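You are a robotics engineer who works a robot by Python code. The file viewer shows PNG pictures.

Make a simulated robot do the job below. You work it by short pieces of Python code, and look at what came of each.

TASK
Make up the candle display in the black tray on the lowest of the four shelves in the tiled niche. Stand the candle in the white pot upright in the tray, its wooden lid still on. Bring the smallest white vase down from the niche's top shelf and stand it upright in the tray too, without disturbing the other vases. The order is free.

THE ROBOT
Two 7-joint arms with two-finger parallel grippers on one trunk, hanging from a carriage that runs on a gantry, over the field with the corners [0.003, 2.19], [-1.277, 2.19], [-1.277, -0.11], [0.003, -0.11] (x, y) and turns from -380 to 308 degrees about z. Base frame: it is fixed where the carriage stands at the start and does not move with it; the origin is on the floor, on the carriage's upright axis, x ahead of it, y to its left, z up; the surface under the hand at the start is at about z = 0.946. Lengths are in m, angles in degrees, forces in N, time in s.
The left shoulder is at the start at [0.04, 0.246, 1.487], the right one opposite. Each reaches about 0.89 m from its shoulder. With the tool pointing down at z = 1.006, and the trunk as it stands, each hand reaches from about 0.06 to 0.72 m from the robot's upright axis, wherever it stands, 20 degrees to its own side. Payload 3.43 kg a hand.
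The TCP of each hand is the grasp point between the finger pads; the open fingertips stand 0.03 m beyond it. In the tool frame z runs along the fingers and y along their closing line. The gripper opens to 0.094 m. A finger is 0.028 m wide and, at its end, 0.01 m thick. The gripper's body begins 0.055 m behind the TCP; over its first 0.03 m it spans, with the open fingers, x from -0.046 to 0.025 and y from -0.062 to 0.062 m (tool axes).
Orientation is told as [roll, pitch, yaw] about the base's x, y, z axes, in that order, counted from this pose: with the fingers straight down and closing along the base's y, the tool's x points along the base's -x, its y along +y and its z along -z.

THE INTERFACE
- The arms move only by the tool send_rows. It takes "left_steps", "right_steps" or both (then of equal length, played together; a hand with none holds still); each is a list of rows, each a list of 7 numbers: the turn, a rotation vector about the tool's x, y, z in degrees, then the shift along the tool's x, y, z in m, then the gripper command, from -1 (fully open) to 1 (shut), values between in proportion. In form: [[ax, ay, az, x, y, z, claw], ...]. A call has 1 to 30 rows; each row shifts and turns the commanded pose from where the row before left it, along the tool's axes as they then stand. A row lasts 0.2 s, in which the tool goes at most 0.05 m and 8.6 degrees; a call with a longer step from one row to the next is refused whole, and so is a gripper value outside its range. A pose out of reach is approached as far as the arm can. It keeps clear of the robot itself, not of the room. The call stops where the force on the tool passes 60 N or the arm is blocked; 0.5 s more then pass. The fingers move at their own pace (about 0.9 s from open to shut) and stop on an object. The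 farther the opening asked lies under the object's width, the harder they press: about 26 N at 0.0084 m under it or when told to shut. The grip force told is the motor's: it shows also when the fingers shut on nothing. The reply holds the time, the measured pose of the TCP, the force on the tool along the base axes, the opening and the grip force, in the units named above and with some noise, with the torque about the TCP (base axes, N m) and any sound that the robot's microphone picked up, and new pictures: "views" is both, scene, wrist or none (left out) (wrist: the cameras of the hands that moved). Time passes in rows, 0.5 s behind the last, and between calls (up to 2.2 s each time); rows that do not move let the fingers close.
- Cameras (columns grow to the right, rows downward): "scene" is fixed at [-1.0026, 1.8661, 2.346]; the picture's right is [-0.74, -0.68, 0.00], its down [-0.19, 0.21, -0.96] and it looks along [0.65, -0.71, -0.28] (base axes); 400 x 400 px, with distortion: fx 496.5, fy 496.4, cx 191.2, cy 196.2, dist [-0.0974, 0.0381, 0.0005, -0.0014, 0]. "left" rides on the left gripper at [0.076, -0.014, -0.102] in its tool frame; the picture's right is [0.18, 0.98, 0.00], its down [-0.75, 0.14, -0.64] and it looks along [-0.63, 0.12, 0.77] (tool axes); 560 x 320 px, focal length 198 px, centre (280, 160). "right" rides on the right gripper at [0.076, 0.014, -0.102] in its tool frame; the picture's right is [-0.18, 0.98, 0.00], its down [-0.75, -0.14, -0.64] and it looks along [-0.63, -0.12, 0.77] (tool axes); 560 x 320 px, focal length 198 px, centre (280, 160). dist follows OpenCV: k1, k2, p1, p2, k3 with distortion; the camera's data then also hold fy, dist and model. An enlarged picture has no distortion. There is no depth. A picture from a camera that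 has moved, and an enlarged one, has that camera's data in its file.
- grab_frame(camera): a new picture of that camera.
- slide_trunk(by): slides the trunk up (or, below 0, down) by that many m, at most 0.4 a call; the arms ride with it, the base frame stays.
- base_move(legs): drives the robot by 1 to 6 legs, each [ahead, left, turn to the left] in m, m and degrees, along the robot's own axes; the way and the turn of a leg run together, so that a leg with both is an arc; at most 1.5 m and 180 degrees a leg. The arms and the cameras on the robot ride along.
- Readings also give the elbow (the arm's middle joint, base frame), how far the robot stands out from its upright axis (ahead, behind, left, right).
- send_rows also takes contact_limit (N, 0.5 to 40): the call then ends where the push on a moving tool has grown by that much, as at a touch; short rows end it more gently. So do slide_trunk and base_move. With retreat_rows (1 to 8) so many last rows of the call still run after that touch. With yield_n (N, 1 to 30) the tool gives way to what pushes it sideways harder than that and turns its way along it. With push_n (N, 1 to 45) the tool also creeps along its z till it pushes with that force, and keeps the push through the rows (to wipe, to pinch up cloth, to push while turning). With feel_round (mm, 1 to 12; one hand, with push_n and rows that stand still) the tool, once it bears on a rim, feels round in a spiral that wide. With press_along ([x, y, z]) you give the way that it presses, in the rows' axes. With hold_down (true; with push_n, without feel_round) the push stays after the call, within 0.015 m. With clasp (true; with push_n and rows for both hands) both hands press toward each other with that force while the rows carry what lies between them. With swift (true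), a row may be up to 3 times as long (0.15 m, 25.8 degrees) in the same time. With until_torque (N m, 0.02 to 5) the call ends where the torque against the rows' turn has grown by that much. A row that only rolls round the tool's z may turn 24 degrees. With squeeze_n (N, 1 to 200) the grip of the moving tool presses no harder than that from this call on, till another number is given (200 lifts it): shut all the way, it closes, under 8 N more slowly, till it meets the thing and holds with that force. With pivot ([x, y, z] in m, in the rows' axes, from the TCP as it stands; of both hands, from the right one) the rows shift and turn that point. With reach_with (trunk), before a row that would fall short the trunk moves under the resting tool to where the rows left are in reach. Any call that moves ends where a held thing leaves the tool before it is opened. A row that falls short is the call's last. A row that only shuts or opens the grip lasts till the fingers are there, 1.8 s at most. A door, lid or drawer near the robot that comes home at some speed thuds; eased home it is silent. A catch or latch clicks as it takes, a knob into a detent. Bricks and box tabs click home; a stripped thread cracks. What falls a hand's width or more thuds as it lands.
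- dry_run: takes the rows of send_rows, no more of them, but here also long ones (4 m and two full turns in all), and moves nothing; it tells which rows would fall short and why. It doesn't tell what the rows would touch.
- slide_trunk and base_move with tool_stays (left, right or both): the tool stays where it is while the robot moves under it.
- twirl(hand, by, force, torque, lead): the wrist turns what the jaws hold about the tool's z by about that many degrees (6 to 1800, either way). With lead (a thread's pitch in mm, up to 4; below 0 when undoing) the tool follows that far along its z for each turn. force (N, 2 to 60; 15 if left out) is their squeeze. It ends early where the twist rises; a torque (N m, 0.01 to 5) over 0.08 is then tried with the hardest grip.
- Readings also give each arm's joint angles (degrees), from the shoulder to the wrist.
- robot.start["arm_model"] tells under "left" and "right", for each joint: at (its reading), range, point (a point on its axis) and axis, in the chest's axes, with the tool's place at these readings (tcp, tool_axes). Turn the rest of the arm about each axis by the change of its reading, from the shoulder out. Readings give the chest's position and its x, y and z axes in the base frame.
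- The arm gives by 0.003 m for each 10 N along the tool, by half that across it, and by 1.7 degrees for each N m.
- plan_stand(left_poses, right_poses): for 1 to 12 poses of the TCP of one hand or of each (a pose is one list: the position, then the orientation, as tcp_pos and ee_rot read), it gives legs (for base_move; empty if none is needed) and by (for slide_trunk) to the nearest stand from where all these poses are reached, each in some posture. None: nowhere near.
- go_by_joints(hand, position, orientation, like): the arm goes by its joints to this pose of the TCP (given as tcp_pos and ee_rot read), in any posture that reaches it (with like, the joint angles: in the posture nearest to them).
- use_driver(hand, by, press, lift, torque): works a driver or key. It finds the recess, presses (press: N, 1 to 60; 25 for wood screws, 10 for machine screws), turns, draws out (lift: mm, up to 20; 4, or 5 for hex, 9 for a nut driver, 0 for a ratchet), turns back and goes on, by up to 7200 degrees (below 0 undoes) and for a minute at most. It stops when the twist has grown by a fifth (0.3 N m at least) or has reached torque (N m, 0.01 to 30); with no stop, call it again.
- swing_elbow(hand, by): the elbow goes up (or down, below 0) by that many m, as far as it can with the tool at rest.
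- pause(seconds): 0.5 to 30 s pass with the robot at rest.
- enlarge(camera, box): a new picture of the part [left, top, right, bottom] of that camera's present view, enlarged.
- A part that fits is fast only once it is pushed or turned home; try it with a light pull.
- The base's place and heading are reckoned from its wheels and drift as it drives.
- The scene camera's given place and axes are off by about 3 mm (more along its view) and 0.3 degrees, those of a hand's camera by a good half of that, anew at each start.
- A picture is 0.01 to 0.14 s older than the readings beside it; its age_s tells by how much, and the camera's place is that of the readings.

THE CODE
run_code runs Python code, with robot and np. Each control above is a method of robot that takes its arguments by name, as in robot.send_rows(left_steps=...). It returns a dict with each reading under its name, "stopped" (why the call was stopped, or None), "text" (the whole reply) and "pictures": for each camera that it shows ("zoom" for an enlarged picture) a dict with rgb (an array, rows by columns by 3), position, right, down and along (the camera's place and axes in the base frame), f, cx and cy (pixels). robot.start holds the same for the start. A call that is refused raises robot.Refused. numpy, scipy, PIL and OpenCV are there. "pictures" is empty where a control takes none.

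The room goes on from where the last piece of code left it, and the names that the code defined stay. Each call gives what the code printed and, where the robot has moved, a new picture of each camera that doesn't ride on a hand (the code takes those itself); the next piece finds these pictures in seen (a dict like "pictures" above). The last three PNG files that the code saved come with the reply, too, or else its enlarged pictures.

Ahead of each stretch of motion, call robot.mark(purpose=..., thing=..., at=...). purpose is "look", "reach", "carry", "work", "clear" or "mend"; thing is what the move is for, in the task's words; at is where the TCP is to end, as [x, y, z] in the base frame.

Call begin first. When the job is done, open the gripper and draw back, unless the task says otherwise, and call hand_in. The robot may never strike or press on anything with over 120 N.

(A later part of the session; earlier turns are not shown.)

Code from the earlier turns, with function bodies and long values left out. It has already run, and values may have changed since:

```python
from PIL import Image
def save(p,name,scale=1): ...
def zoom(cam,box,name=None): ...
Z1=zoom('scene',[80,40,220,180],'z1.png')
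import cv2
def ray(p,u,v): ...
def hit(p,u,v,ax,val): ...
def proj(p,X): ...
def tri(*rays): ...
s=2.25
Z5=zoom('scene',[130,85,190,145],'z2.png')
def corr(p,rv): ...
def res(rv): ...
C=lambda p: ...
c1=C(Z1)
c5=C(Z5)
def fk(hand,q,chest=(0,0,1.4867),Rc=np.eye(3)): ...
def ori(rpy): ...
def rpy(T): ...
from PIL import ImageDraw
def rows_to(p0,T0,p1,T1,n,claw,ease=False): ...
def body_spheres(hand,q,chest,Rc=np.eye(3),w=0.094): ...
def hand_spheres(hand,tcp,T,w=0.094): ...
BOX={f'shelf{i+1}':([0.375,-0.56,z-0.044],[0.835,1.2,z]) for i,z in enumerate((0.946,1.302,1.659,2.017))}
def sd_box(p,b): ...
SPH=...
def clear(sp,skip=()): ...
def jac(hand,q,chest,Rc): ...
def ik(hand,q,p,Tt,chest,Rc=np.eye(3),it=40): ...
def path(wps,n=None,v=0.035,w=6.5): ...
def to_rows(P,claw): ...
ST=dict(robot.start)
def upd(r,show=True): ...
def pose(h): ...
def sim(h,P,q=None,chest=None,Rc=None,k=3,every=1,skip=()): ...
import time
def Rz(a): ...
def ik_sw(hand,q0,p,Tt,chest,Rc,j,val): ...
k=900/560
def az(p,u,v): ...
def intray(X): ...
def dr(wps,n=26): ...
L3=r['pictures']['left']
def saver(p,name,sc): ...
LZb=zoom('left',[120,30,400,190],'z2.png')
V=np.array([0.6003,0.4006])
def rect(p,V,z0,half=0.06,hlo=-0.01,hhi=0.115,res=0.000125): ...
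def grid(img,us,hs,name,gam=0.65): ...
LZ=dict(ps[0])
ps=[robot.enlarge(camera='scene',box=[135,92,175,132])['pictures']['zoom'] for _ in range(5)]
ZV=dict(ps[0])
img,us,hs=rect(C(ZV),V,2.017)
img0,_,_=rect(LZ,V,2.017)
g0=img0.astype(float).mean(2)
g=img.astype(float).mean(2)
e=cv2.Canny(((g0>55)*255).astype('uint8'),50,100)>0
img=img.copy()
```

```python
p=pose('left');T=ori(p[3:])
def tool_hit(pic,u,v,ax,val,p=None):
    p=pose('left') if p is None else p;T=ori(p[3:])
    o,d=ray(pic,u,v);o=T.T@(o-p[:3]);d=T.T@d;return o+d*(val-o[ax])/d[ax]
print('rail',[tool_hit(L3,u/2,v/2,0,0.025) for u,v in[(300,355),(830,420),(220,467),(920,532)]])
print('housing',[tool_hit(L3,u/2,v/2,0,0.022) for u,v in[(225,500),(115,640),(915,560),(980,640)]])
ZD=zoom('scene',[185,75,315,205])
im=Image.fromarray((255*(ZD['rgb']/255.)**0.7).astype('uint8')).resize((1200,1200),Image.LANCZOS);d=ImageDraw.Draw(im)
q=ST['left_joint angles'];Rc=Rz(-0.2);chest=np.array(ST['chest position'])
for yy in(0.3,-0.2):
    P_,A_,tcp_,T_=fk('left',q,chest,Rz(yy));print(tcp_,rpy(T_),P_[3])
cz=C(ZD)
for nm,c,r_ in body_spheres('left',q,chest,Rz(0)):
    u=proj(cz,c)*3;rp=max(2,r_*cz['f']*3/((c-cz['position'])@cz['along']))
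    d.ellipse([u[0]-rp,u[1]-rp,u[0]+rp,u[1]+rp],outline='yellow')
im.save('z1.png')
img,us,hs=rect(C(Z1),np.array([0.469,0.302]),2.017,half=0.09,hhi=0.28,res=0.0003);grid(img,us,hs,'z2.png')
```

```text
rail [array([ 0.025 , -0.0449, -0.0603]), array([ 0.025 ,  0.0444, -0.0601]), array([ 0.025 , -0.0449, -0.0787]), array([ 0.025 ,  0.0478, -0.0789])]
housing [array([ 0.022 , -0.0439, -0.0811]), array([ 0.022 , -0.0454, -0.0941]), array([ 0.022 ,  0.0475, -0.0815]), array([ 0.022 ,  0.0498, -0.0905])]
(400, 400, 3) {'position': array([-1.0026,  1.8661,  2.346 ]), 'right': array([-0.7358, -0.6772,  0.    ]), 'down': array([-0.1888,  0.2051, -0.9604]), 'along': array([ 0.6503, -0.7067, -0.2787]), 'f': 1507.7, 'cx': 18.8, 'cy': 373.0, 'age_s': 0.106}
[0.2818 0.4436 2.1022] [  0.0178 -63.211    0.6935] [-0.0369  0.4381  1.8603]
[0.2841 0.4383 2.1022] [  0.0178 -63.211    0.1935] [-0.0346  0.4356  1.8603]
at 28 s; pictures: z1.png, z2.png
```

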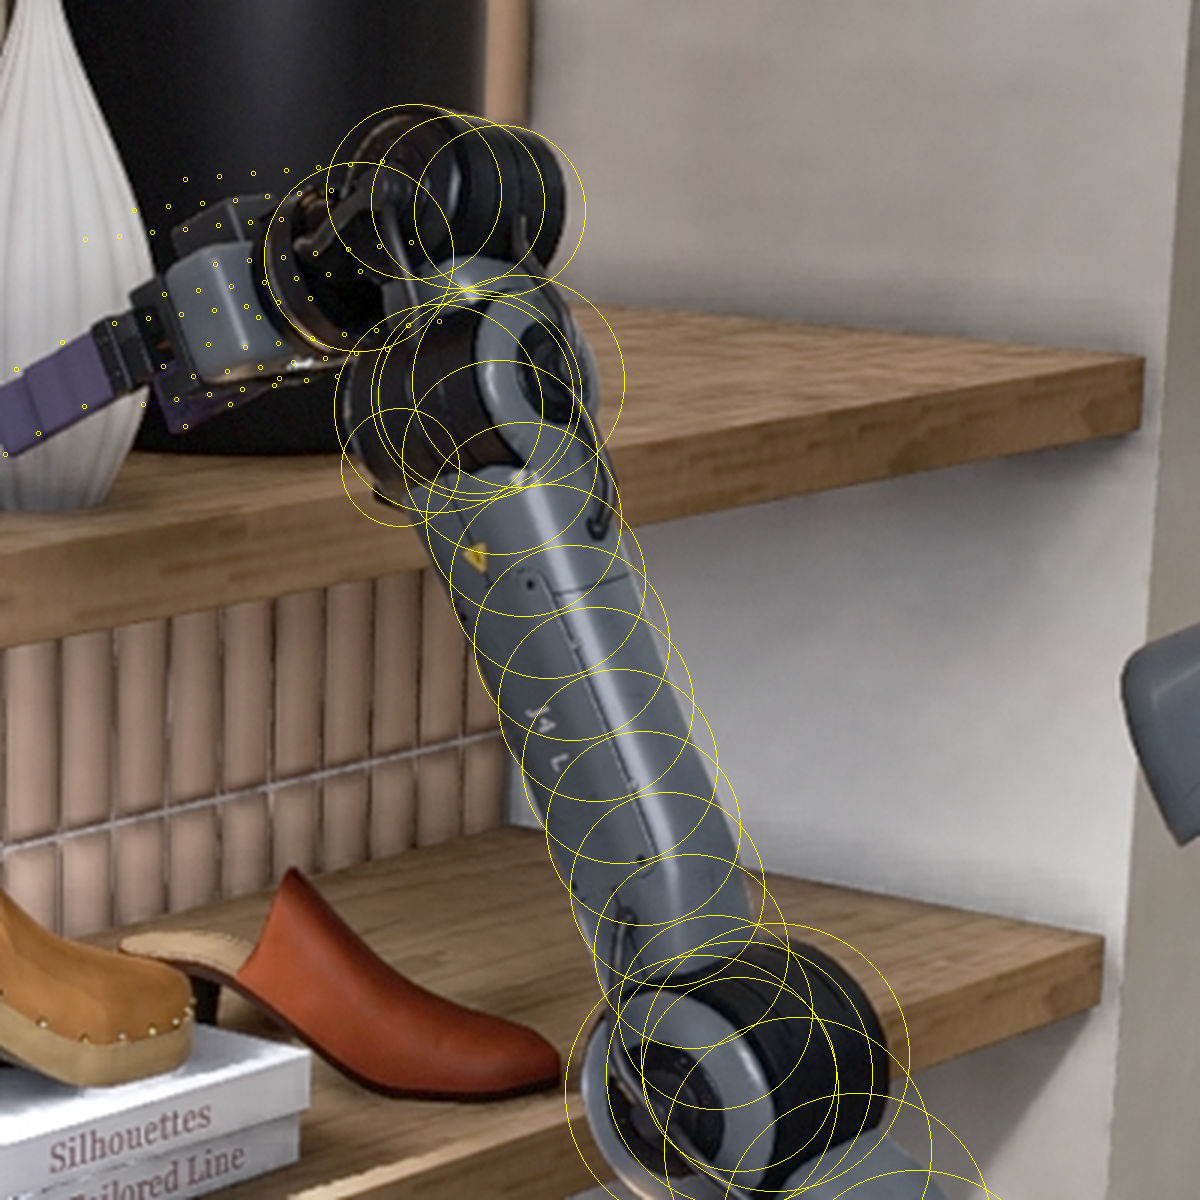

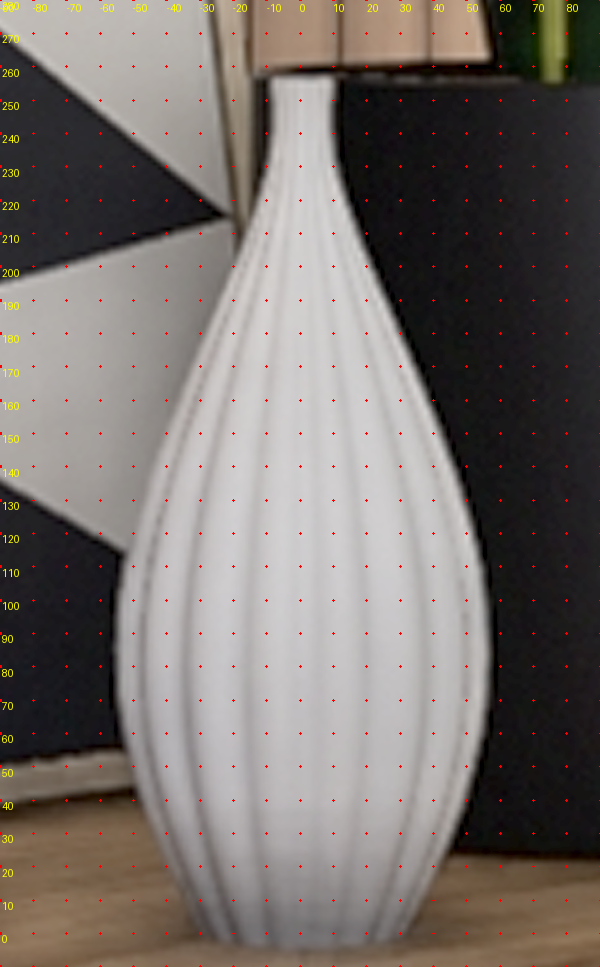

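```python
V=np.array([0.608,0.399]);TV=np.array([0.460,0.310])
BOX['books']=([0.374,0.529,2.017],[0.56,0.785,2.112]);BOX['shelf4']=([0.375,-0.56,1.974],[0.835,1.2,2.019])
SPH['tall']=[((*TV,2.017+h),r) for h,r in((0.04,0.048),(0.06,0.054),(0.08,0.0565),(0.1,0.0555),(0.12,0.051),(0.14,0.044),(0.16,0.037),(0.18,0.029),(0.2,0.021),(0.22,0.014),(0.25,0.011))]
def hand_spheres(hand,tcp,T,w=0.094):
    sg=1 if hand=='left' else -1;out=[]
    out.append(('j7',tcp+T@[0,0,-0.135],0.038))
    for x in(-0.025,0,0.025):
        for y in (-0.049,0,0.049):
            for z in(-0.055,-0.085,-0.115): out.append(('body',tcp+T@[x,y,z],0.0))
    out.append(('cam',tcp+T@[0.081,-0.014*sg,-0.108],0.022))
    for y in(-1,1):
        for x in(-0.014,0.014):
            for z,th in((0.03,0.01),(0.005,0.014),(-0.025,0.015),(-0.05,0.016),(-0.075,0.015)): out.append(('finger',tcp+T@[x,y*(w/2+th),z],0.0))
    return out
def clr(sp):
    pts=np.array([x[1] for x in sp]);rad=np.array([x[2] for x in sp])
    return min([(sd_box(pts,BOX[k_])-rad).min() for k_ in('shelf4','books')]+[(np.linalg.norm(pts-np.array(c),axis=1)-r-rad).min() for l in SPH.values() for c,r in l])
def neck_tcp(th,yw,zt_=0.017,h=2.118,V_=None):
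    V_=V if V_ is None else V_
    return np.r_[V_,h]-ori([0,th,yw])@[0.014,0,zt_]
t0=time.time();out=[]
for th in(-65,-72,-80,-88):
  for yw in(-8,-12,-16):
    tp=neck_tcp(th,yw);Tt=ori([0,th,yw]);wr=tp-0.19*Tt[:,2]
    for dy in(-0.2,-0.1,0,0.1):
      for dd in(0.688,0.694):
        dx=np.sqrt(dd**2-dy**2-(wr[2]-1.627)**2);ch=(wr[0]-dx-0.04,wr[1]+dy-0.246,1.627)
        for j5 in(-20,0,20,40):
            q,e=ik_sw('left',[125,5,0,30,j5,-85,0],tp,Tt,ch,np.eye(3),4,j5)
            if e<0.001:
                sp=body_spheres('left',q,ch,w=0.04);out.append((clr(sp),th,yw,dy,dd,np.round(ch,3),q.round(0),sp))
out.sort(key=lambda x:-x[0])
for j5 in(-20,0,20,40):
    for o in [o for o in out if o[6][4]==j5][:7]: print(round(o[0],3),o[1:7],clear(o[7])[:3])
print(time.time()-t0)
```

```text
0.006 (-80, -8, 0, 0.694, array([-0.066,  0.181,  1.627]), array([129.,   1.,   4.,  24., -20., -72.,  14.])) [(0.006, 'body', 'tall'), (0.008, 'fore', 'shelf4'), (0.032, 'j5', 'shelf4')]
0.006 (-80, -8, 0.1, 0.694, array([-0.055,  0.281,  1.627]), array([130.,  -6.,  -3.,  23., -20., -72.,  24.])) [(0.006, 'body', 'tall'), (0.007, 'fore', 'shelf4'), (0.026, 'j5', 'books')]
0.005 (-80, -8, -0.1, 0.694, array([-0.055,  0.081,  1.627]), array([130.,   9.,  10.,  23., -20., -75.,   5.])) [(0.005, 'fore', 'shelf4'), (0.006, 'body', 'tall'), (0.029, 'j5', 'shelf4')]
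0.005 (-88, -8, 0, 0.694, array([-0.105,  0.182,  1.627]), array([125.,   2.,  -0.,  24., -20., -60.,  16.])) [(0.005, 'body', 'tall'), (0.005, 'j5', 'shelf4'), (0.006, 'fore', 'shelf4')]
0.005 (-80, -12, 0, 0.694, array([-0.064,  0.195,  1.627]), array([129.,   0.,   8.,  24., -20., -73.,  11.])) [(0.005, 'fore', 'shelf4'), (0.015, 'body', 'tall'), (0.024, 'j5', 'books')]
0.005 (-88, -8, 0.1, 0.694, array([-0.094,  0.282,  1.627]), array([127.,  -4.,  -9.,  23., -20., -59.,  27.])) [(0.005, 'body', 'tall'), (0.006, 'fore', 'shelf4'), (0.011, 'j5', 'shelf4')]
0.003 (-80, -12, 0.1, 0.694, array([-0.052,  0.295,  1.627]), array([130.,  -7.,   2.,  23., -20., -72.,  21.])) [(0.003, 'fore', 'shelf4'), (0.014, 'j5', 'books'), (0.015, 'body', 'tall')]
0.004 (-80, -8, 0, 0.694, array([-0.066,  0.181,  1.627]), array([127.,  -2.,   9.,  28.,   0., -75.,  -6.])) [(0.004, 'fore', 'shelf4'), (0.006, 'body', 'tall'), (0.029, 'j5', 'shelf4')]
0.002 (-80, -12, 0, 0.694, array([-0.064,  0.195,  1.627]), array([127.,  -3.,  13.,  28.,   0., -76.,  -8.])) [(0.002, 'fore', 'shelf4'), (0.015, 'body', 'tall'), (0.029, 'j5', 'shelf4')]
0.002 (-80, -8, -0.1, 0.694, array([-0.055,  0.081,  1.627]), array([128.,   5.,  15.,  28.,   0., -78., -15.])) [(0.002, 'fore', 'shelf4'), (0.006, 'body', 'tall'), (0.03, 'j5', 'shelf4')]
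0.001 (-80, -8, 0.1, 0.694, array([-0.055,  0.281,  1.627]), array([127.,  -9.,   2.,  28.,   0., -75.,   4.])) [(0.001, 'fore', 'shelf4'), (0.006, 'body', 'tall'), (0.029, 'j5', 'shelf4')]
0.001 (-88, -8, 0, 0.694, array([-0.105,  0.182,  1.627]), array([123.,  -3.,  10.,  28.,   0., -64.,  -7.])) [(0.001, 'fore', 'shelf4'), (0.001, 'j5', 'shelf4'), (0.004, 'body', 'tall')]
0.0 (-88, -8, -0.1, 0.694, array([-0.094,  0.082,  1.627]), array([124.,   4.,  18.,  28.,   0., -66., -17.])) [(0.0, 'fore', 'shelf4'), (0.004, 'body', 'tall'), (0.004, 'j5', 'shelf4')]
-0.0 (-88, -8, 0.1, 0.694, array([-0.094,  0.282,  1.627]), array([123.,  -9.,   1.,  28.,   0., -63.,   4.])) [(-0.0, 'fore', 'shelf4'), (0.001, 'j5', 'shelf4'), (0.005, 'body', 'tall')]
0.015 (-80, -12, 0, 0.694, array([-0.064,  0.195,  1.627]), array([130.,  -6.,  18.,  24.,  20., -73., -28.])) [(0.015, 'body', 'tall'), (0.015, 'fore', 'shelf4'), (0.033, 'cam', 'shelf4')]
0.014 (-88, -16, 0, 0.694, array([-0.099,  0.21 ,  1.627]), array([128.,  -8.,  30.,  23.,  20., -61., -36.])) [(0.014, 'cam', 'shelf4'), (0.014, 'fore', 'shelf4'), (0.017, 'j5', 'shelf4')]
0.014 (-88, -12, -0.1, 0.694, array([-0.091,  0.096,  1.627]), array([129.,   0.,  31.,  23.,  20., -64., -42.])) [(0.014, 'body', 'tall'), (0.014, 'cam', 'shelf4'), (0.014, 'fore', 'shelf4')]
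0.014 (-88, -12, 0, 0.694, array([-0.102,  0.196,  1.627]), array([128.,  -7.,  25.,  24.,  20., -60., -33.])) [(0.014, 'body', 'tall'), (0.014, 'cam', 'shelf4'), (0.015, 'fore', 'shelf4')]
0.014 (-80, -16, 0, 0.694, array([-0.061,  0.209,  1.627]), array([131.,  -7.,  22.,  24.,  20., -73., -31.])) [(0.014, 'fore', 'shelf4'), (0.024, 'body', 'tall'), (0.033, 'cam', 'shelf4')]
0.013 (-88, -16, -0.1, 0.694, array([-0.088,  0.11 ,  1.627]), array([130.,  -0.,  35.,  24.,  20., -65., -44.])) [(0.013, 'fore', 'shelf4'), (0.014, 'cam', 'shelf4'), (0.023, 'body', 'tall')]
0.013 (-80, -12, -0.1, 0.694, array([-0.052,  0.095,  1.627]), array([131.,   2.,  22.,  24.,  20., -76., -36.])) [(0.013, 'fore', 'shelf4'), (0.014, 'j5', 'tall'), (0.033, 'cam', 'shelf4')]
1.4030237197875977
at 28 s; pictures: none, as the robot has not moved
```

```python
out=[]
for th in(-72,-76,-80,-84):
  for yw in(-12,-16,-20,-24):
    tp=neck_tcp(th,yw);Tt=ori([0,th,yw]);wr=tp-0.19*Tt[:,2]
    for dy in(-0.1,-0.04,0.02,0.1):
      for dd in(0.66,0.67,0.68,0.686):
        dx=np.sqrt(dd**2-dy**2-(wr[2]-1.627)**2);ch=(wr[0]-dx-0.04,wr[1]+dy-0.246,1.627)
        for j5 in(-45,35,45,55):
            q,e=ik_sw('left',[125,5,j5*0.8,30,j5,-65,-j5],tp,Tt,ch,np.eye(3),4,j5)
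            if e<0.001:
                sp=body_spheres('left',q,ch,w=0.04);out.append((clr(sp),th,yw,dy,dd,np.round(ch,3),q.round(0),sp))
out.sort(key=lambda x:-x[0])
for j5 in(-45,35,45,55):
    for o in [o for o in out if o[6][4]==j5][:7]: print(round(o[0],3),o[1:7],clear(o[7])[:3])
```

```text
0.004 (-84, -12, -0.1, 0.68, array([-0.05 ,  0.095,  1.627]), array([131.,  13.,   3.,  20., -45., -64.,  29.])) [(0.004, 'j5', 'books'), (0.008, 'fore', 'books'), (0.008, 'fore', 'shelf4')]
0.003 (-76, -12, -0.04, 0.68, array([-0.016,  0.154,  1.627]), array([134.,   7.,   7.,  20., -45., -77.,  32.])) [(0.003, 'j5', 'books'), (0.004, 'fore', 'shelf4'), (0.006, 'fore', 'books')]
0.003 (-80, -12, -0.1, 0.68, array([-0.029,  0.095,  1.627]), array([133.,  12.,   7.,  20., -45., -72.,  27.])) [(0.003, 'fore', 'shelf4'), (0.007, 'j5', 'books'), (0.01, 'fore', 'books')]
0.001 (-72, -12, 0.02, 0.68, array([0.007, 0.213, 1.627]), array([136.,   2.,   8.,  20., -45., -83.,  36.])) [(0.001, 'fore', 'shelf4'), (0.003, 'fore', 'books'), (0.005, 'j5', 'books')]
-0.0 (-80, -12, -0.04, 0.68, array([-0.039,  0.155,  1.627]), array([133.,   8.,   2.,  20., -45., -69.,  33.])) [(-0.0, 'j5', 'books'), (0.003, 'fore', 'books'), (0.008, 'fore', 'shelf4')]
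-0.001 (-76, -12, -0.1, 0.68, array([-0.006,  0.094,  1.627]), array([135.,  11.,  11.,  20., -45., -80.,  26.])) [(-0.001, 'fore', 'shelf4'), (0.008, 'j5', 'books'), (0.012, 'fore', 'books')]
-0.002 (-72, -12, -0.04, 0.68, array([0.008, 0.153, 1.627]), array([136.,   6.,  11.,  20., -45., -85.,  31.])) [(-0.002, 'fore', 'shelf4'), (0.009, 'j5', 'books'), (0.011, 'fore', 'books')]
0.023 (-84, -16, 0.02, 0.686, array([-0.068,  0.229,  1.627]), array([132., -11.,  31.,  23.,  35., -64., -47.])) [(0.023, 'body', 'tall'), (0.023, 'cam', 'shelf4'), (0.025, 'fore', 'shelf4')]
0.023 (-84, -16, -0.04, 0.686, array([-0.066,  0.169,  1.627]), array([133.,  -6.,  33.,  23.,  35., -67., -52.])) [(0.023, 'body', 'tall'), (0.023, 'cam', 'shelf4'), (0.025, 'fore', 'shelf4')]
0.022 (-84, -16, 0.1, 0.686, array([-0.057,  0.309,  1.627]), array([132., -17.,  27.,  23.,  35., -63., -40.])) [(0.022, 'fore', 'shelf4'), (0.023, 'body', 'tall'), (0.023, 'cam', 'shelf4')]
0.021 (-80, -16, 0.02, 0.686, array([-0.047,  0.229,  1.627]), array([133., -10.,  25.,  23.,  35., -71., -44.])) [(0.021, 'fore', 'shelf4'), (0.024, 'body', 'tall'), (0.033, 'cam', 'shelf4')]
0.021 (-80, -20, -0.04, 0.686, array([-0.042,  0.182,  1.627]), array([134.,  -6.,  31.,  23.,  35., -75., -51.])) [(0.021, 'fore', 'shelf4'), (0.024, 'j6', 'books'), (0.029, 'j5', 'tall')]
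0.02 (-80, -20, 0.02, 0.686, array([-0.043,  0.242,  1.627]), array([134., -11.,  29.,  23.,  35., -72., -46.])) [(0.02, 'fore', 'shelf4'), (0.024, 'j6', 'books'), (0.03, 'body', 'tall')]
0.02 (-80, -16, -0.04, 0.686, array([-0.046,  0.169,  1.627]), array([133.,  -5.,  27.,  23.,  35., -74., -49.])) [(0.02, 'j5', 'tall'), (0.021, 'fore', 'shelf4'), (0.033, 'cam', 'shelf4')]
0.025 (-80, -20, -0.04, 0.68, array([-0.032,  0.182,  1.627]), array([137.,  -6.,  35.,  20.,  45., -72., -61.])) [(0.025, 'j6', 'books'), (0.027, 'j5', 'tall'), (0.029, 'fore', 'shelf4')]
0.025 (-80, -20, 0.02, 0.68, array([-0.033,  0.242,  1.627]), array([137., -11.,  34.,  20.,  45., -69., -56.])) [(0.025, 'j6', 'books'), (0.03, 'body', 'tall'), (0.031, 'fore', 'shelf4')]
0.024 (-80, -20, 0.1, 0.68, array([-0.021,  0.322,  1.627]), array([138., -18.,  32.,  20.,  45., -67., -50.])) [(0.024, 'j6', 'books'), (0.028, 'fore', 'shelf4'), (0.03, 'body', 'tall')]
0.024 (-80, -16, 0.1, 0.68, array([-0.026,  0.309,  1.627]), array([137., -17.,  28.,  20.,  45., -66., -47.])) [(0.024, 'body', 'tall'), (0.028, 'fore', 'shelf4'), (0.033, 'cam', 'shelf4')]
0.023 (-80, -16, 0.02, 0.68, array([-0.037,  0.229,  1.627]), array([137., -11.,  31.,  20.,  45., -68., -54.])) [(0.023, 'j5', 'tall'), (0.032, 'fore', 'shelf4'), (0.033, 'cam', 'shelf4')]
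0.023 (-84, -16, 0.1, 0.68, array([-0.047,  0.309,  1.627]), array([136., -18.,  36.,  20.,  45., -58., -51.])) [(0.023, 'body', 'tall'), (0.023, 'cam', 'shelf4'), (0.028, 'j6', 'books')]
0.023 (-84, -16, 0.02, 0.68, array([-0.058,  0.229,  1.627]), array([136., -12.,  39.,  20.,  45., -59., -59.])) [(0.023, 'body', 'tall'), (0.023, 'cam', 'shelf4'), (0.03, 'j6', 'books')]
0.026 (-80, -20, 0.02, 0.67, array([-0.016,  0.242,  1.627]), array([139., -12.,  37.,  21.,  55., -68., -66.])) [(0.026, 'j6', 'books'), (0.03, 'body', 'tall'), (0.033, 'cam', 'shelf4')]
0.026 (-80, -20, -0.04, 0.67, array([-0.015,  0.182,  1.627]), array([139.,  -7.,  37.,  21.,  55., -71., -70.])) [(0.026, 'j5', 'tall'), (0.027, 'j6', 'books'), (0.032, 'fore', 'shelf4')]
0.025 (-80, -20, 0.1, 0.67, array([-0.004,  0.322,  1.627]), array([140., -19.,  36.,  21.,  55., -65., -60.])) [(0.025, 'j6', 'books'), (0.03, 'body', 'tall'), (0.031, 'fore', 'shelf4')]
0.024 (-80, -16, 0.1, 0.67, array([-0.008,  0.309,  1.627]), array([139., -19.,  32.,  21.,  55., -64., -57.])) [(0.024, 'body', 'tall'), (0.031, 'fore', 'shelf4'), (0.033, 'cam', 'shelf4')]
0.023 (-84, -16, 0.1, 0.67, array([-0.031,  0.309,  1.627]), array([139., -20.,  44.,  21.,  55., -53., -63.])) [(0.023, 'body', 'tall'), (0.023, 'cam', 'shelf4'), (0.031, 'j6', 'books')]
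0.023 (-84, -16, 0.02, 0.67, array([-0.042,  0.229,  1.627]), array([139., -13.,  46.,  21.,  55., -55., -70.])) [(0.023, 'body', 'tall'), (0.023, 'cam', 'shelf4'), (0.033, 'j6', 'books')]
0.023 (-84, -16, -0.04, 0.67, array([-0.041,  0.169,  1.627]), array([139.,  -8.,  46.,  21.,  55., -59., -74.])) [(0.023, 'body', 'tall'), (0.023, 'cam', 'shelf4'), (0.035, 'j6', 'books')]
at 28 s; pictures: none, as the robot has not moved
```

```python
TH,YW=-83,-16
tp=neck_tcp(TH,YW,0.018);GP=np.r_[tp,0,TH,YW];print(GP)
for bxf in(-0.056,-0.06):
    chf=np.array([bxf,0.174,1.627])
    qg,e=ik_sw('left',[133,-6,33,23,33,-67,-52],tp,ori(GP[3:]),chf,np.eye(3),4,32);print(qg.round(1),e,clear(body_spheres('left',qg,chf,w=0.04))[:5])
bxf=-0.057;chf=np.array([bxf,0.174,1.627]);qg,e=ik_sw('left',qg,tp,ori(GP[3:]),chf,np.eye(3),4,32)
PG=np.array([0.548,0.441,2.166,0,TH,-5])
def vase_sp(p):
    c=p[:3]+ori(p[3:])@[0.014,0,0.018];return [('vase',c+[0,0,-0.052],0.049)]
q=qg
for p in path([GP,PG],n=6):
    q,e=ik('left',q,p[:3],ori(p[3:]),chf);print(p.round(3),q.round(0),round(e,4),clear(body_spheres('left',q,chf,w=0.04)+vase_sp(p))[:4])
qpre=q
for bx in np.linspace(bxf,-0.323,10):
    ch=np.array([bx,0.173,1.627]);p=PG+[bx-bxf,0,0,0,0,0];print(round(bx,3),clear(body_spheres('left',qpre,ch,w=0.04)+vase_sp(p))[:4])
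q0=np.array(ST['left_joint angles'])
for f in np.linspace(0,1,6):
    q=q0+(qpre-q0)*f;_,_,t_,T_=fk('left',q,ST['chest position']);print(t_,rpy(T_),clear(body_spheres('left',q,ST['chest position']))[:1])
```

```text
[  0.5925   0.4035   2.1341   0.     -83.     -16.    ]
[129.1  -7.3  27.2  30.3  32.  -73.4 -46.6] 8.3792900866988e-05 [(0.012, 'fore', 'shelf4'), (0.021, 'j5', 'tall'), (0.026, 'cam', 'shelf4'), (0.029, 'j6', 'books'), (0.043, 'j5', 'shelf4')]
[130.3  -6.9  28.4  27.6  32.  -71.6 -47. ] 1.4233052100709812e-05 [(0.016, 'fore', 'shelf4'), (0.023, 'j5', 'tall'), (0.026, 'cam', 'shelf4'), (0.029, 'j6', 'books'), (0.043, 'j5', 'shelf4')]
[  0.592   0.403   2.134   0.    -83.    -16.   ] [129.  -7.  28.  30.  32. -73. -47.] 0.0 [(-0.002, 'vase', 'shelf4'), (0.013, 'fore', 'shelf4'), (0.021, 'j5', 'tall'), (0.026, 'cam', 'shelf4')]
[  0.587   0.408   2.138   0.    -83.    -14.715] [130.  -7.  26.  30.  33. -73. -47.] 0.0001 [(0.002, 'vase', 'shelf4'), (0.018, 'fore', 'shelf4'), (0.023, 'body', 'tall'), (0.03, 'cam', 'shelf4')]
[  0.579   0.414   2.143   0.    -83.    -12.792] [130.  -7.  24.  30.  35. -74. -47.] 0.0 [(0.007, 'vase', 'shelf4'), (0.025, 'body', 'tall'), (0.025, 'fore', 'shelf4'), (0.033, 'j6', 'books')]
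[  0.57    0.422   2.15    0.    -83.    -10.5  ] [131.  -6.  21.  30.  36. -74. -46.] 0.0 [(0.014, 'vase', 'shelf4'), (0.028, 'body', 'tall'), (0.034, 'fore', 'shelf4'), (0.036, 'j6', 'books')]
[  0.561   0.43    2.157   0.    -83.     -8.208] [132.  -6.  19.  30.  38. -75. -46.] 0.0 [(0.021, 'vase', 'shelf4'), (0.033, 'body', 'tall'), (0.04, 'j6', 'books'), (0.043, 'fore', 'shelf4')]
[  0.553   0.437   2.162   0.    -83.     -6.285] [133.  -5.  16.  29.  39. -75. -46.] 0.0 [(0.026, 'vase', 'shelf4'), (0.037, 'body', 'tall'), (0.043, 'body', 'big'), (0.044, 'j6', 'books')]
[  0.548   0.441   2.166   0.    -83.     -5.   ] [133.  -5.  15.  29.  40. -75. -45.] 0.0001 [(0.03, 'vase', 'shelf4'), (0.04, 'body', 'big'), (0.04, 'body', 'tall'), (0.041, 'vase', 'books')]
-0.057 [(0.03, 'vase', 'shelf4'), (0.039, 'body', 'tall'), (0.041, 'body', 'big'), (0.041, 'vase', 'books')]
-0.087 [(0.03, 'vase', 'shelf4'), (0.036, 'body', 'tall'), (0.04, 'vase', 'books'), (0.044, 'body', 'big')]
-0.116 [(0.03, 'vase', 'shelf4'), (0.032, 'vase', 'tall'), (0.04, 'vase', 'books'), (0.049, 'body', 'big')]
-0.146 [(0.025, 'vase', 'tall'), (0.03, 'vase', 'shelf4'), (0.04, 'vase', 'books'), (0.05, 'body', 'books')]
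-0.175 [(0.025, 'vase', 'tall'), (0.03, 'vase', 'shelf4'), (0.04, 'vase', 'books'), (0.05, 'body', 'books')]
-0.205 [(0.03, 'vase', 'shelf4'), (0.031, 'vase', 'tall'), (0.04, 'vase', 'books'), (0.057, 'body', 'books')]
-0.234 [(0.03, 'vase', 'shelf4'), (0.04, 'vase', 'books'), (0.043, 'vase', 'tall'), (0.068, 'finger', 'books')]
-0.264 [(0.032, 'vase', 'shelf4'), (0.042, 'vase', 'books'), (0.06, 'vase', 'tall'), (0.072, 'finger', 'books')]
-0.293 [(0.043, 'vase', 'shelf4'), (0.052, 'vase', 'books'), (0.078, 'finger', 'books'), (0.08, 'vase', 'tall')]
-0.323 [(0.061, 'vase', 'shelf4'), (0.068, 'vase', 'books'), (0.094, 'finger', 'books'), (0.102, 'vase', 'tall')]
[0.2832 0.4404 2.1022] [  0.0178 -63.211    0.3935] [(0.066, 'finger', 'books')]
[0.2845 0.4314 2.1239] [ -3.0702 -67.9914  -1.0447] [(0.069, 'finger', 'books')]
[0.285  0.4277 2.1429] [ -5.1409 -72.8891  -1.6245] [(0.076, 'finger', 'books')]
[0.2847 0.4286 2.1572] [ -6.0284 -77.3499  -1.6018] [(0.077, 'finger', 'books')]
[0.2838 0.433  2.1654] [ -4.9655 -80.8708  -1.9635] [(0.079, 'finger', 'books')]
[0.2822 0.4392 2.1664] [ -0.1077 -83.0085  -4.8873] [(0.078, 'finger', 'books')]
at 28 s; pictures: none, as the robot has not moved
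```

```python
bxf=-0.061;chf=np.array([bxf,0.174,1.627]);qg,e=ik_sw('left',qg,tp,ori(GP[3:]),chf,np.eye(3),4,35);print(qg,clear(body_spheres('left',qg,chf,w=0.04))[:4])
PG=np.array([0.546,0.444,2.166,0,TH,-5]);q=qg
for p in path([GP,PG],n=6): q,e=ik('left',q,p[:3],ori(p[3:]),chf)
qpre=q;print(qpre)
pg0=PG+[-0.3228-bxf,-0.002,0,0,0,0]
robot.mark(purpose='reach',thing='the smallest white vase',at=[float(x) for x in GP[:3]])
r=upd(robot.go_by_joints(hand='left',position=[float(x) for x in pg0[:3]],orientation=[float(x) for x in pg0[3:]],like=[float(x) for x in qpre]))
L4=robot.grab_frame(camera='left')['pictures']['left'];saver(L4,'l.png',2)
```

```text
[132.1339  -6.6971  30.8626  24.5531  35.     -69.153  -50.4709] [(0.023, 'body', 'tall'), (0.023, 'fore', 'shelf4'), (0.026, 'cam', 'shelf4'), (0.029, 'j6', 'books')]
[136.3416  -4.8018  19.1324  23.6505  43.3106 -70.6108 -50.0425]
clock: 30.1
left_tcp_pos: [0.2831, 0.4418, 2.1655]
left_ee_rot: [1.1, -83.2, -6.3]
left_contact_force: [-0.6, 0.1, 1.0]
left_ft_torque: [0.0, 0.02, 0.01]
left_gripper_width: 0.0938
left_grasp_force: 0.2
left_joint angles: [135.3, -4.6, 17.7, 25.8, 42.5, -72.2, -49.2]
left_elbow: [-0.0663, 0.3981, 1.889]
right_tcp_pos: [0.0568, 0.049, 1.1775]
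right_ee_rot: [0.5, -50.3, 19.5]
right_contact_force: [-0.8, -0.1, 0.5]
right_ft_torque: [0.01, -0.03, -0.03]
right_gripper_width: 0.0941
right_grasp_force: 0.0
right_joint angles: [-19.8, 29.3, -33.7, 122.5, 12.3, -42.3, 14.9]
right_elbow: [-0.3644, -0.2256, 1.334]
trunk travel left (down, up): [-0.78, 0.001]
robot x, y, heading: [-0.3215, 0.1713, -0.3]
stands out: [0.641, 0.113, 0.346, 0.476]
chest position: [-0.3228, 0.172, 1.6273]
chest axes: [[1.0, -0.0055, 0.0], [0.0055, 1.0, 0.0], [0.0, 0.0, 1.0]]
at 30 s; pictures: scene, l.png
```

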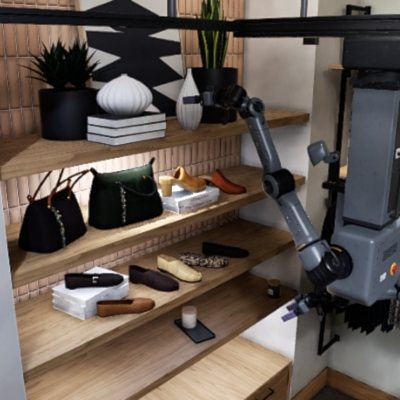

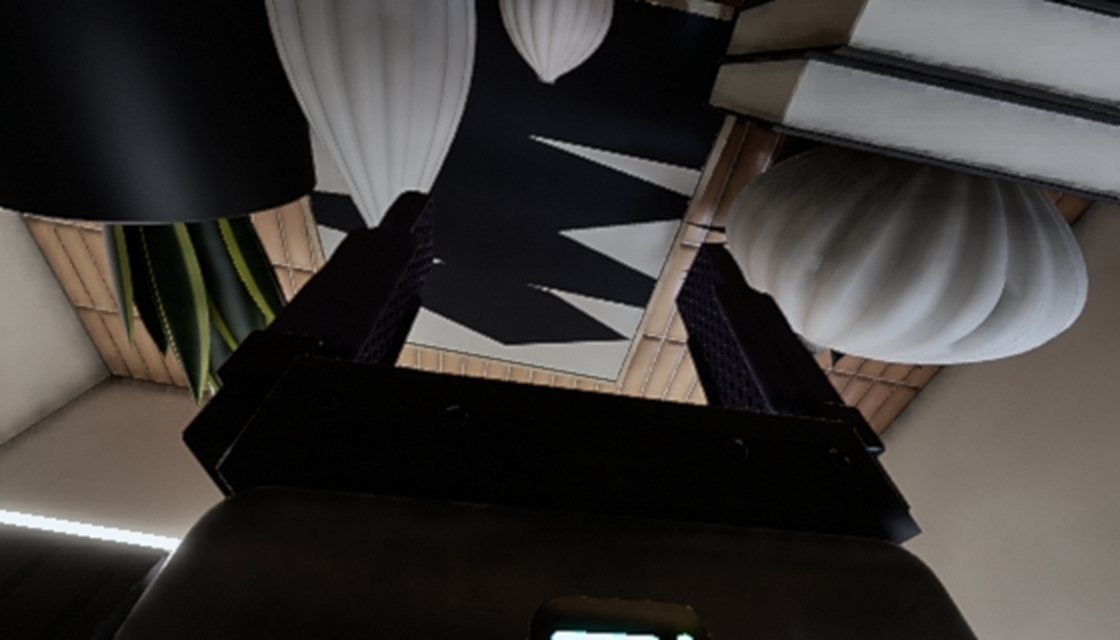

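```python
azs=lambda pic,pts:[np.degrees(az(pic,u/2,v/2)) for u,v in pts]
b1=min(azs(L4,[(724,215),(727,240),(730,195)]));b2=max(azs(L4,[(1087,275),(1085,295),(1075,320),(1060,335)]));print(b1,b2,L4['position'])
hb=np.radians(b2-b1)/2;mb=np.radians(b1+b2)/2
BV=L4['position'][:2]+0.104/np.sin(hb)*np.array([np.cos(mb),np.sin(mb)]);print(BV)
print('neck',tri(ray(L4,547/2,82/2),ray(C(Z5),308/s,285/s)))
SPH['big']=[((0.472+0.04*np.cos(a),0.645+0.04*np.sin(a),2.175),0.066) for a in np.linspace(0,6.28,16)]
for bx in np.linspace(-0.25,bxf,7):
    print(round(bx,3),clear(body_spheres('left',ST['left_joint angles'],[bx,0.172,1.627]))[:4],clear(body_spheres('right',ST['right_joint angles'],[bx,0.172,1.627]))[:1])
```

```text
21.20062817105508 54.81276214548634 [0.1727 0.4383 2.1024]
[0.4561 0.6598]
neck (array([0.6079, 0.3995, 2.1204]), [np.float64(0.0009796482949362684), np.float64(0.0009796482949361433)])
-0.25 [(0.048, 'finger', 'books'), (0.061, 'finger', 'big'), (0.061, 'finger', 'tall'), (0.087, 'body', 'books')] [(0.214, 'finger', 'shelf2')]
-0.218 [(0.042, 'finger', 'tall'), (0.047, 'finger', 'books'), (0.049, 'finger', 'big'), (0.063, 'body', 'books')] [(0.186, 'finger', 'shelf2')]
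-0.187 [(0.029, 'finger', 'tall'), (0.041, 'finger', 'big'), (0.047, 'finger', 'books'), (0.049, 'body', 'books')] [(0.159, 'finger', 'shelf2')]
-0.156 [(0.026, 'finger', 'tall'), (0.034, 'finger', 'big'), (0.047, 'finger', 'books'), (0.048, 'body', 'books')] [(0.134, 'finger', 'shelf2')]
-0.124 [(0.027, 'finger', 'tall'), (0.031, 'finger', 'big'), (0.047, 'finger', 'books'), (0.048, 'body', 'books')] [(0.112, 'finger', 'shelf2')]
-0.092 [(0.028, 'finger', 'big'), (0.029, 'finger', 'tall'), (0.047, 'finger', 'books'), (0.048, 'body', 'books')] [(0.09, 'finger', 'shelf2')]
-0.061 [(0.027, 'finger', 'big'), (0.033, 'finger', 'tall'), (0.046, 'j6', 'books'), (0.047, 'finger', 'books')] [(0.069, 'body', 'shelf2')]
at 30 s; pictures: none, as the robot has not moved
```

```python
r=upd(robot.base_move(legs=[[0.262,0.003,0]]))
L5=robot.grab_frame(camera='left')['pictures']['left'];saver(L5,'l.png',2)
ZH2=zoom('scene',[120,60,240,180],'z1.png')
```

```text
clock: 32.1
left_tcp_pos: [0.5482, 0.4424, 2.1653]
left_ee_rot: [1.2, -83.1, -6.5]
left_contact_force: [-0.3, 0.2, -0.9]
left_ft_torque: [-0.02, 0.06, -0.02]
left_gripper_width: 0.0938
left_grasp_force: 0.0
left_joint angles: [135.1, -4.7, 17.5, 26.0, 42.7, -72.4, -49.3]
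left_elbow: [0.2027, 0.3977, 1.891]
right_tcp_pos: [0.3217, 0.0493, 1.1776]
right_ee_rot: [0.5, -50.3, 19.4]
right_contact_force: [-0.3, -0.2, 0.3]
right_ft_torque: [0.0, -0.01, 0.03]
right_gripper_width: 0.0941
right_grasp_force: 0.0
right_joint angles: [-19.8, 29.3, -33.7, 122.5, 12.3, -42.3, 14.9]
right_elbow: [-0.0976, -0.2206, 1.3316]
trunk travel left (down, up): [-0.78, 0.001]
robot x, y, heading: [-0.0574, 0.1739, -0.4]
stands out: [0.641, 0.113, 0.346, 0.476]
chest position: [-0.0574, 0.1734, 1.6267]
chest axes: [[1.0, -0.0071, 0.0], [0.0071, 1.0, 0.0], [0.0, 0.0, 1.0]]
(400, 400, 3) {'position': array([-1.0026,  1.8661,  2.346 ]), 'right': array([-0.7358, -0.6772,  0.    ]), 'down': array([-0.1888,  0.2051, -0.9604]), 'along': array([ 0.6503, -0.7067, -0.2787]), 'f': 1637.1, 'cx': 237.0, 'cy': 453.3, 'age_s': 0.096}
at 32 s; pictures: scene, l.png, z1.png
```

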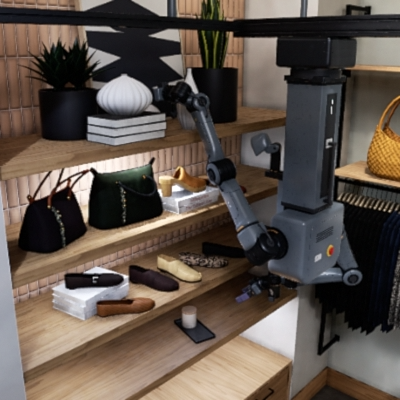

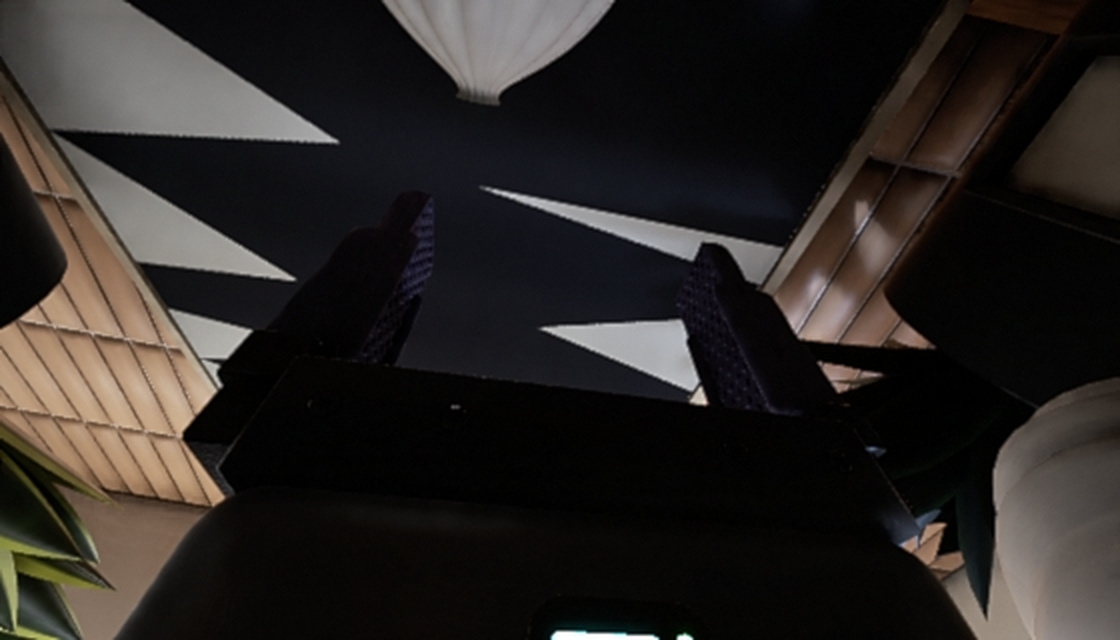

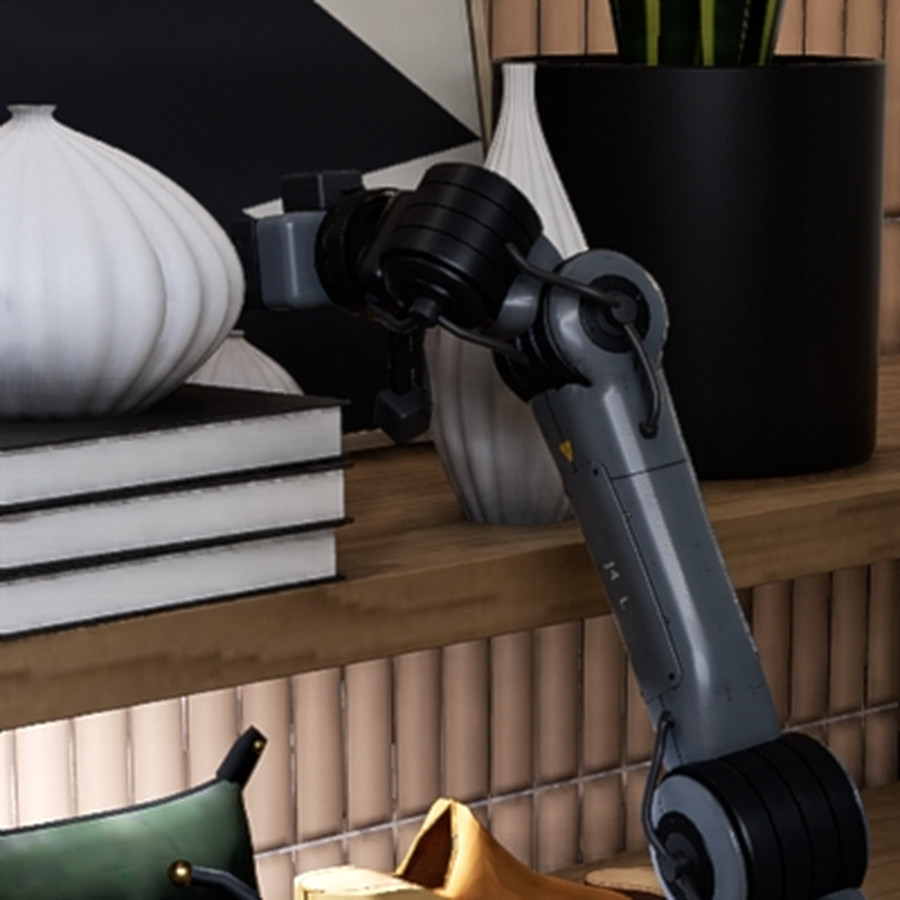

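```python
def zavg(cam,box,n=4):
    ps=[robot.enlarge(camera=cam,box=box)['pictures']['zoom'] for _ in range(n)]
    z=dict(ps[0]);z['rgb']=np.mean([p['rgb'] for p in ps],0).astype('uint8');return z
LZ5=zavg('left',[185,0,310,70])
img,us,hs=rect(LZ5,V,2.017,half=0.05,hlo=0.05,hhi=0.115,res=0.0001);grid(img,us,hs,'z1.png')
def prof(img,us,hs,H,thr=55):
    g=img.astype(float).mean(2);o=[]
    for h in H:
        i=np.abs(hs-h).argmin();m=np.where((g[i]>thr))[0]
        o.append((h,(us[m[0]]+us[m[-1]])/2,us[m[-1]]-us[m[0]]) if len(m) else (h,np.nan,np.nan))
    return np.array(o)
H=np.r_[np.arange(0.064,0.096,0.004),np.arange(0.096,0.108,0.001)]
img0,us0,hs0=rect(LZ,V,2.017)
print(np.c_[prof(img,us,hs,H),prof(img0,us0,hs0,H)[:,1:]])
print(tri(ray(L5,478/2,100/2),ray(C(Z5),308/s,285/s)),tri(ray(L5,478/2,100/2),ray(L4,547/2,81/2)))
```

```text
[[ 0.064      nan     nan  0.0001  0.0908]
 [ 0.068  -0.0353  0.014   0.0001  0.0866]
 [ 0.072  -0.0238  0.0315  0.0001  0.0818]
 [ 0.076  -0.0122  0.0484  0.0001  0.076 ]
 [ 0.08   -0.0002  0.0649  0.0001  0.0691]
 [ 0.084   0.0007  0.0583  0.0001  0.0614]
 [ 0.088   0.0007  0.0487 -0.0001  0.0524]
 [ 0.092   0.0007  0.0378 -0.0001  0.0419]
 [ 0.096   0.0007  0.0261 -0.0001  0.0303]
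 [ 0.097   0.0007  0.0234 -0.0001  0.0275]
 [ 0.098   0.0007  0.0206 -0.0001  0.0245]
 [ 0.099   0.0007  0.0183 -0.0001  0.0218]
 [ 0.1     0.0007  0.0164 -0.0001  0.0193]
 [ 0.101   0.0007  0.015  -0.0001  0.017 ]
 [ 0.102   0.0007  0.0144 -0.0001  0.0155]
 [ 0.103  -0.0004  0.0121 -0.0001  0.0145]
 [ 0.104  -0.0006  0.0129 -0.0003  0.0144]
 [ 0.105   0.0007  0.011  -0.0003  0.0156]
 [ 0.106      nan     nan -0.0012  0.0131]
 [ 0.107      nan     nan     nan     nan]]
(array([0.6092, 0.3979, 2.1213]), [np.float64(0.00017187114867284938), np.float64(0.000171871148673121)]) (array([0.593 , 0.4013, 2.119 ]), [np.float64(0.000940627690013845), np.float64(0.0009406276900136938)])
at 32 s; pictures: z1.png
```

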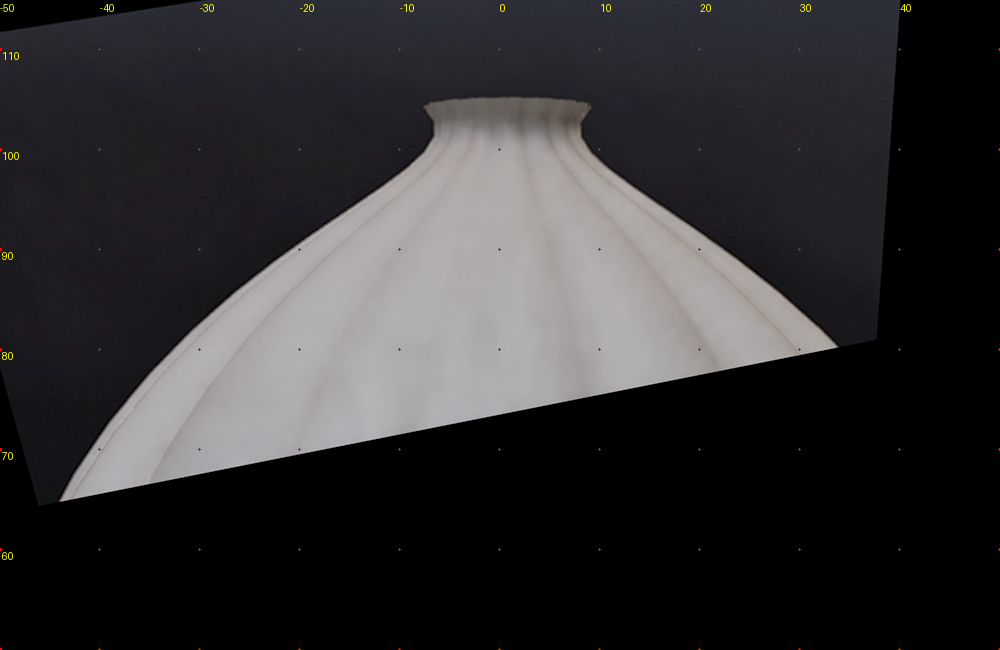

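```python
V=np.array([0.608,0.3983])
GP=np.r_[neck_tcp(TH,YW,0.018,2.1185),0,TH,YW];dvv=np.array([np.cos(np.radians(YW)),np.sin(np.radians(YW))])
mid=GP+[-0.02*dvv[0],-0.02*dvv[1]+0.004,0.016,0,0,2]
P=path([pose('left'),mid,GP],n=9)
q=sim('left',P,Rc=Rz(-0.3),k=4,skip=('finger',))
cl=lambda w:1-2*w/0.094
print(robot.dry_run(left_steps=to_rows(P,cl(0.036)))['text'])
```

```text
0 [  0.548   0.442   2.165   1.2   -83.1    -6.5  ] [135.  -5.  18.  27.  43. -73. -50.] 0.0 elb [0.2  0.4  1.89] [(0.03, 'finger', 'big'), (0.03, 'finger', 'tall'), (0.045, 'j6', 'books'), (0.048, 'body', 'books')]
1 [  0.551   0.438   2.164   0.981 -83.082  -7.648] [135.  -5.  19.  26.  42. -73. -50.] 0.0001 elb [0.2  0.4  1.89] [(0.028, 'finger', 'tall'), (0.033, 'finger', 'big'), (0.044, 'j6', 'books'), (0.049, 'body', 'books')]
2 [  0.555   0.432   2.162   0.693 -83.058  -9.151] [135.  -5.  21.  26.  41. -73. -50.] 0.0001 elb [0.2  0.4  1.89] [(0.024, 'finger', 'tall'), (0.038, 'finger', 'big'), (0.042, 'j6', 'books'), (0.05, 'body', 'books')]
3 [  0.559   0.426   2.16    0.388 -83.032 -10.817] [134.  -5.  22.  26.  40. -73. -49.] 0.0002 elb [0.21 0.4  1.88] [(0.021, 'finger', 'tall'), (0.04, 'j6', 'books'), (0.043, 'finger', 'big'), (0.05, 'body', 'books')]
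4 [  0.565   0.419   2.156   0.135 -83.011 -12.41 ] [134.  -6.  24.  26.  38. -73. -49.] 0.0002 elb [0.21 0.4  1.88] [(0.017, 'finger', 'tall'), (0.038, 'j6', 'books'), (0.046, 'fore', 'shelf4'), (0.048, 'body', 'big')]
5 [  0.571   0.414   2.152   0.007 -83.001 -13.712] [134.  -6.  26.  26.  37. -72. -49.] 0.0001 elb [0.21 0.4  1.88] [(0.015, 'finger', 'tall'), (0.036, 'j6', 'books'), (0.04, 'fore', 'shelf4'), (0.043, 'cam', 'shelf4')]
6 [  0.578   0.409   2.147   0.    -83.    -14.661] [133.  -6.  27.  26.  36. -72. -49.] 0.0001 elb [0.21 0.4  1.88] [(0.014, 'finger', 'tall'), (0.034, 'fore', 'shelf4'), (0.034, 'j6', 'books'), (0.039, 'cam', 'shelf4')]
7 [  0.584   0.406   2.142   0.    -83.    -15.361] [132.  -7.  28.  27.  36. -72. -50.] 0.0001 elb [0.22 0.39 1.87] [(0.013, 'finger', 'tall'), (0.028, 'fore', 'shelf4'), (0.032, 'j6', 'books'), (0.034, 'cam', 'shelf4')]
8 [  0.589   0.404   2.138   0.    -83.    -15.79 ] [132.  -7.  29.  27.  35. -71. -50.] 0.0001 elb [0.22 0.39 1.87] [(0.014, 'finger', 'tall'), (0.022, 'fore', 'shelf4'), (0.03, 'cam', 'shelf4'), (0.031, 'j6', 'books')]
9 [  0.592   0.403   2.135   0.    -83.    -16.   ] [131.  -7.  29.  27.  35. -71. -50.] 0.0 elb [0.22 0.39 1.87] [(0.014, 'finger', 'tall'), (0.018, 'fore', 'shelf4'), (0.026, 'cam', 'shelf4'), (0.03, 'j6', 'books')]
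every row is in reach
at 32 s; pictures: scene
```

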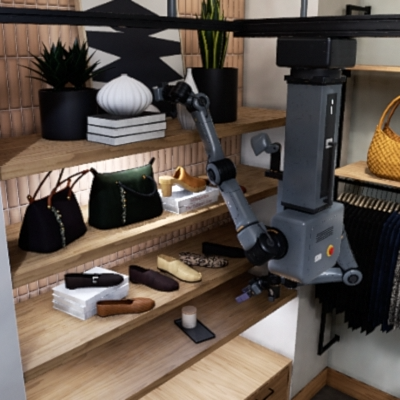

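```python
robot.mark(purpose='reach',thing='the smallest white vase',at=[float(x) for x in GP[:3]])
rows=to_rows(P,cl(0.036))
r=upd(robot.send_rows(left_steps=rows[:7],views='wrist'))
L6=r['pictures']['left'];saver(L6,'l.png',2)
print(P[7]);q=sim('left',P[7:],Rc=Rz(-0.3),k=4,skip=('finger',))
LZ6=zavg('left',[215,50,335,170])
img,us,hs=rect(LZ6,V,2.017,half=0.05,hlo=0.07,hhi=0.15,res=0.0001);grid(img,us,hs,'z1.png',0.5)
```

```text
clock: 34.1
left_tcp_pos: [0.5861, 0.405, 2.1429]
left_ee_rot: [1.2, -83.0, -16.5]
left_contact_force: [-0.9, 0.3, -0.7]
left_ft_torque: [0.04, -0.01, 0.0]
left_gripper_width: 0.0364
left_grasp_force: 0.1
left_joint angles: [132.6, -6.1, 27.9, 25.4, 34.2, -71.3, -48.2]
left_elbow: [0.2161, 0.3964, 1.8755]
right_tcp_pos: [0.3227, 0.0494, 1.1794]
right_ee_rot: [0.5, -50.3, 19.4]
right_contact_force: [-0.7, -0.9, 0.5]
right_ft_torque: [-0.02, 0.02, 0.01]
right_gripper_width: 0.0941
right_grasp_force: 0.1
right_joint angles: [-19.8, 29.3, -33.7, 122.5, 12.3, -42.3, 14.9]
right_elbow: [-0.0975, -0.2263, 1.3324]
left joints allow a turn about the tool's z of: [200.0, -230.0]
trunk travel left (down, up): [-0.78, 0.001]
robot x, y, heading: [-0.0569, 0.1739, -0.4]
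stands out: [0.679, 0.113, 0.348, 0.476]
chest position: [-0.0569, 0.1734, 1.6267]
chest axes: [[1.0, -0.0071, 0.0], [0.0071, 1.0, 0.0], [0.0, 0.0, 1.0]]
[  0.5838   0.4061   2.1423   0.     -83.     -15.3609]
0 [  0.584   0.406   2.142   0.    -83.    -15.361] [132.  -7.  28.  27.  35. -72. -49.] 0.0001 elb [0.22 0.39 1.87] [(0.013, 'finger', 'tall'), (0.027, 'fore', 'shelf4'), (0.032, 'j6', 'books'), (0.034, 'cam', 'shelf4')]
1 [  0.589   0.404   2.138   0.    -83.    -15.79 ] [131.  -7.  28.  27.  35. -72. -50.] 0.0001 elb [0.22 0.39 1.87] [(0.014, 'finger', 'tall'), (0.021, 'fore', 'shelf4'), (0.03, 'cam', 'shelf4'), (0.031, 'j6', 'books')]
2 [  0.592   0.403   2.135   0.    -83.    -16.   ] [131.  -7.  29.  28.  35. -72. -50.] 0.0 elb [0.22 0.39 1.87] [(0.014, 'finger', 'tall'), (0.017, 'fore', 'shelf4'), (0.026, 'cam', 'shelf4'), (0.03, 'j6', 'books')]
at 34 s; pictures: scene, l.png, z1.png
```

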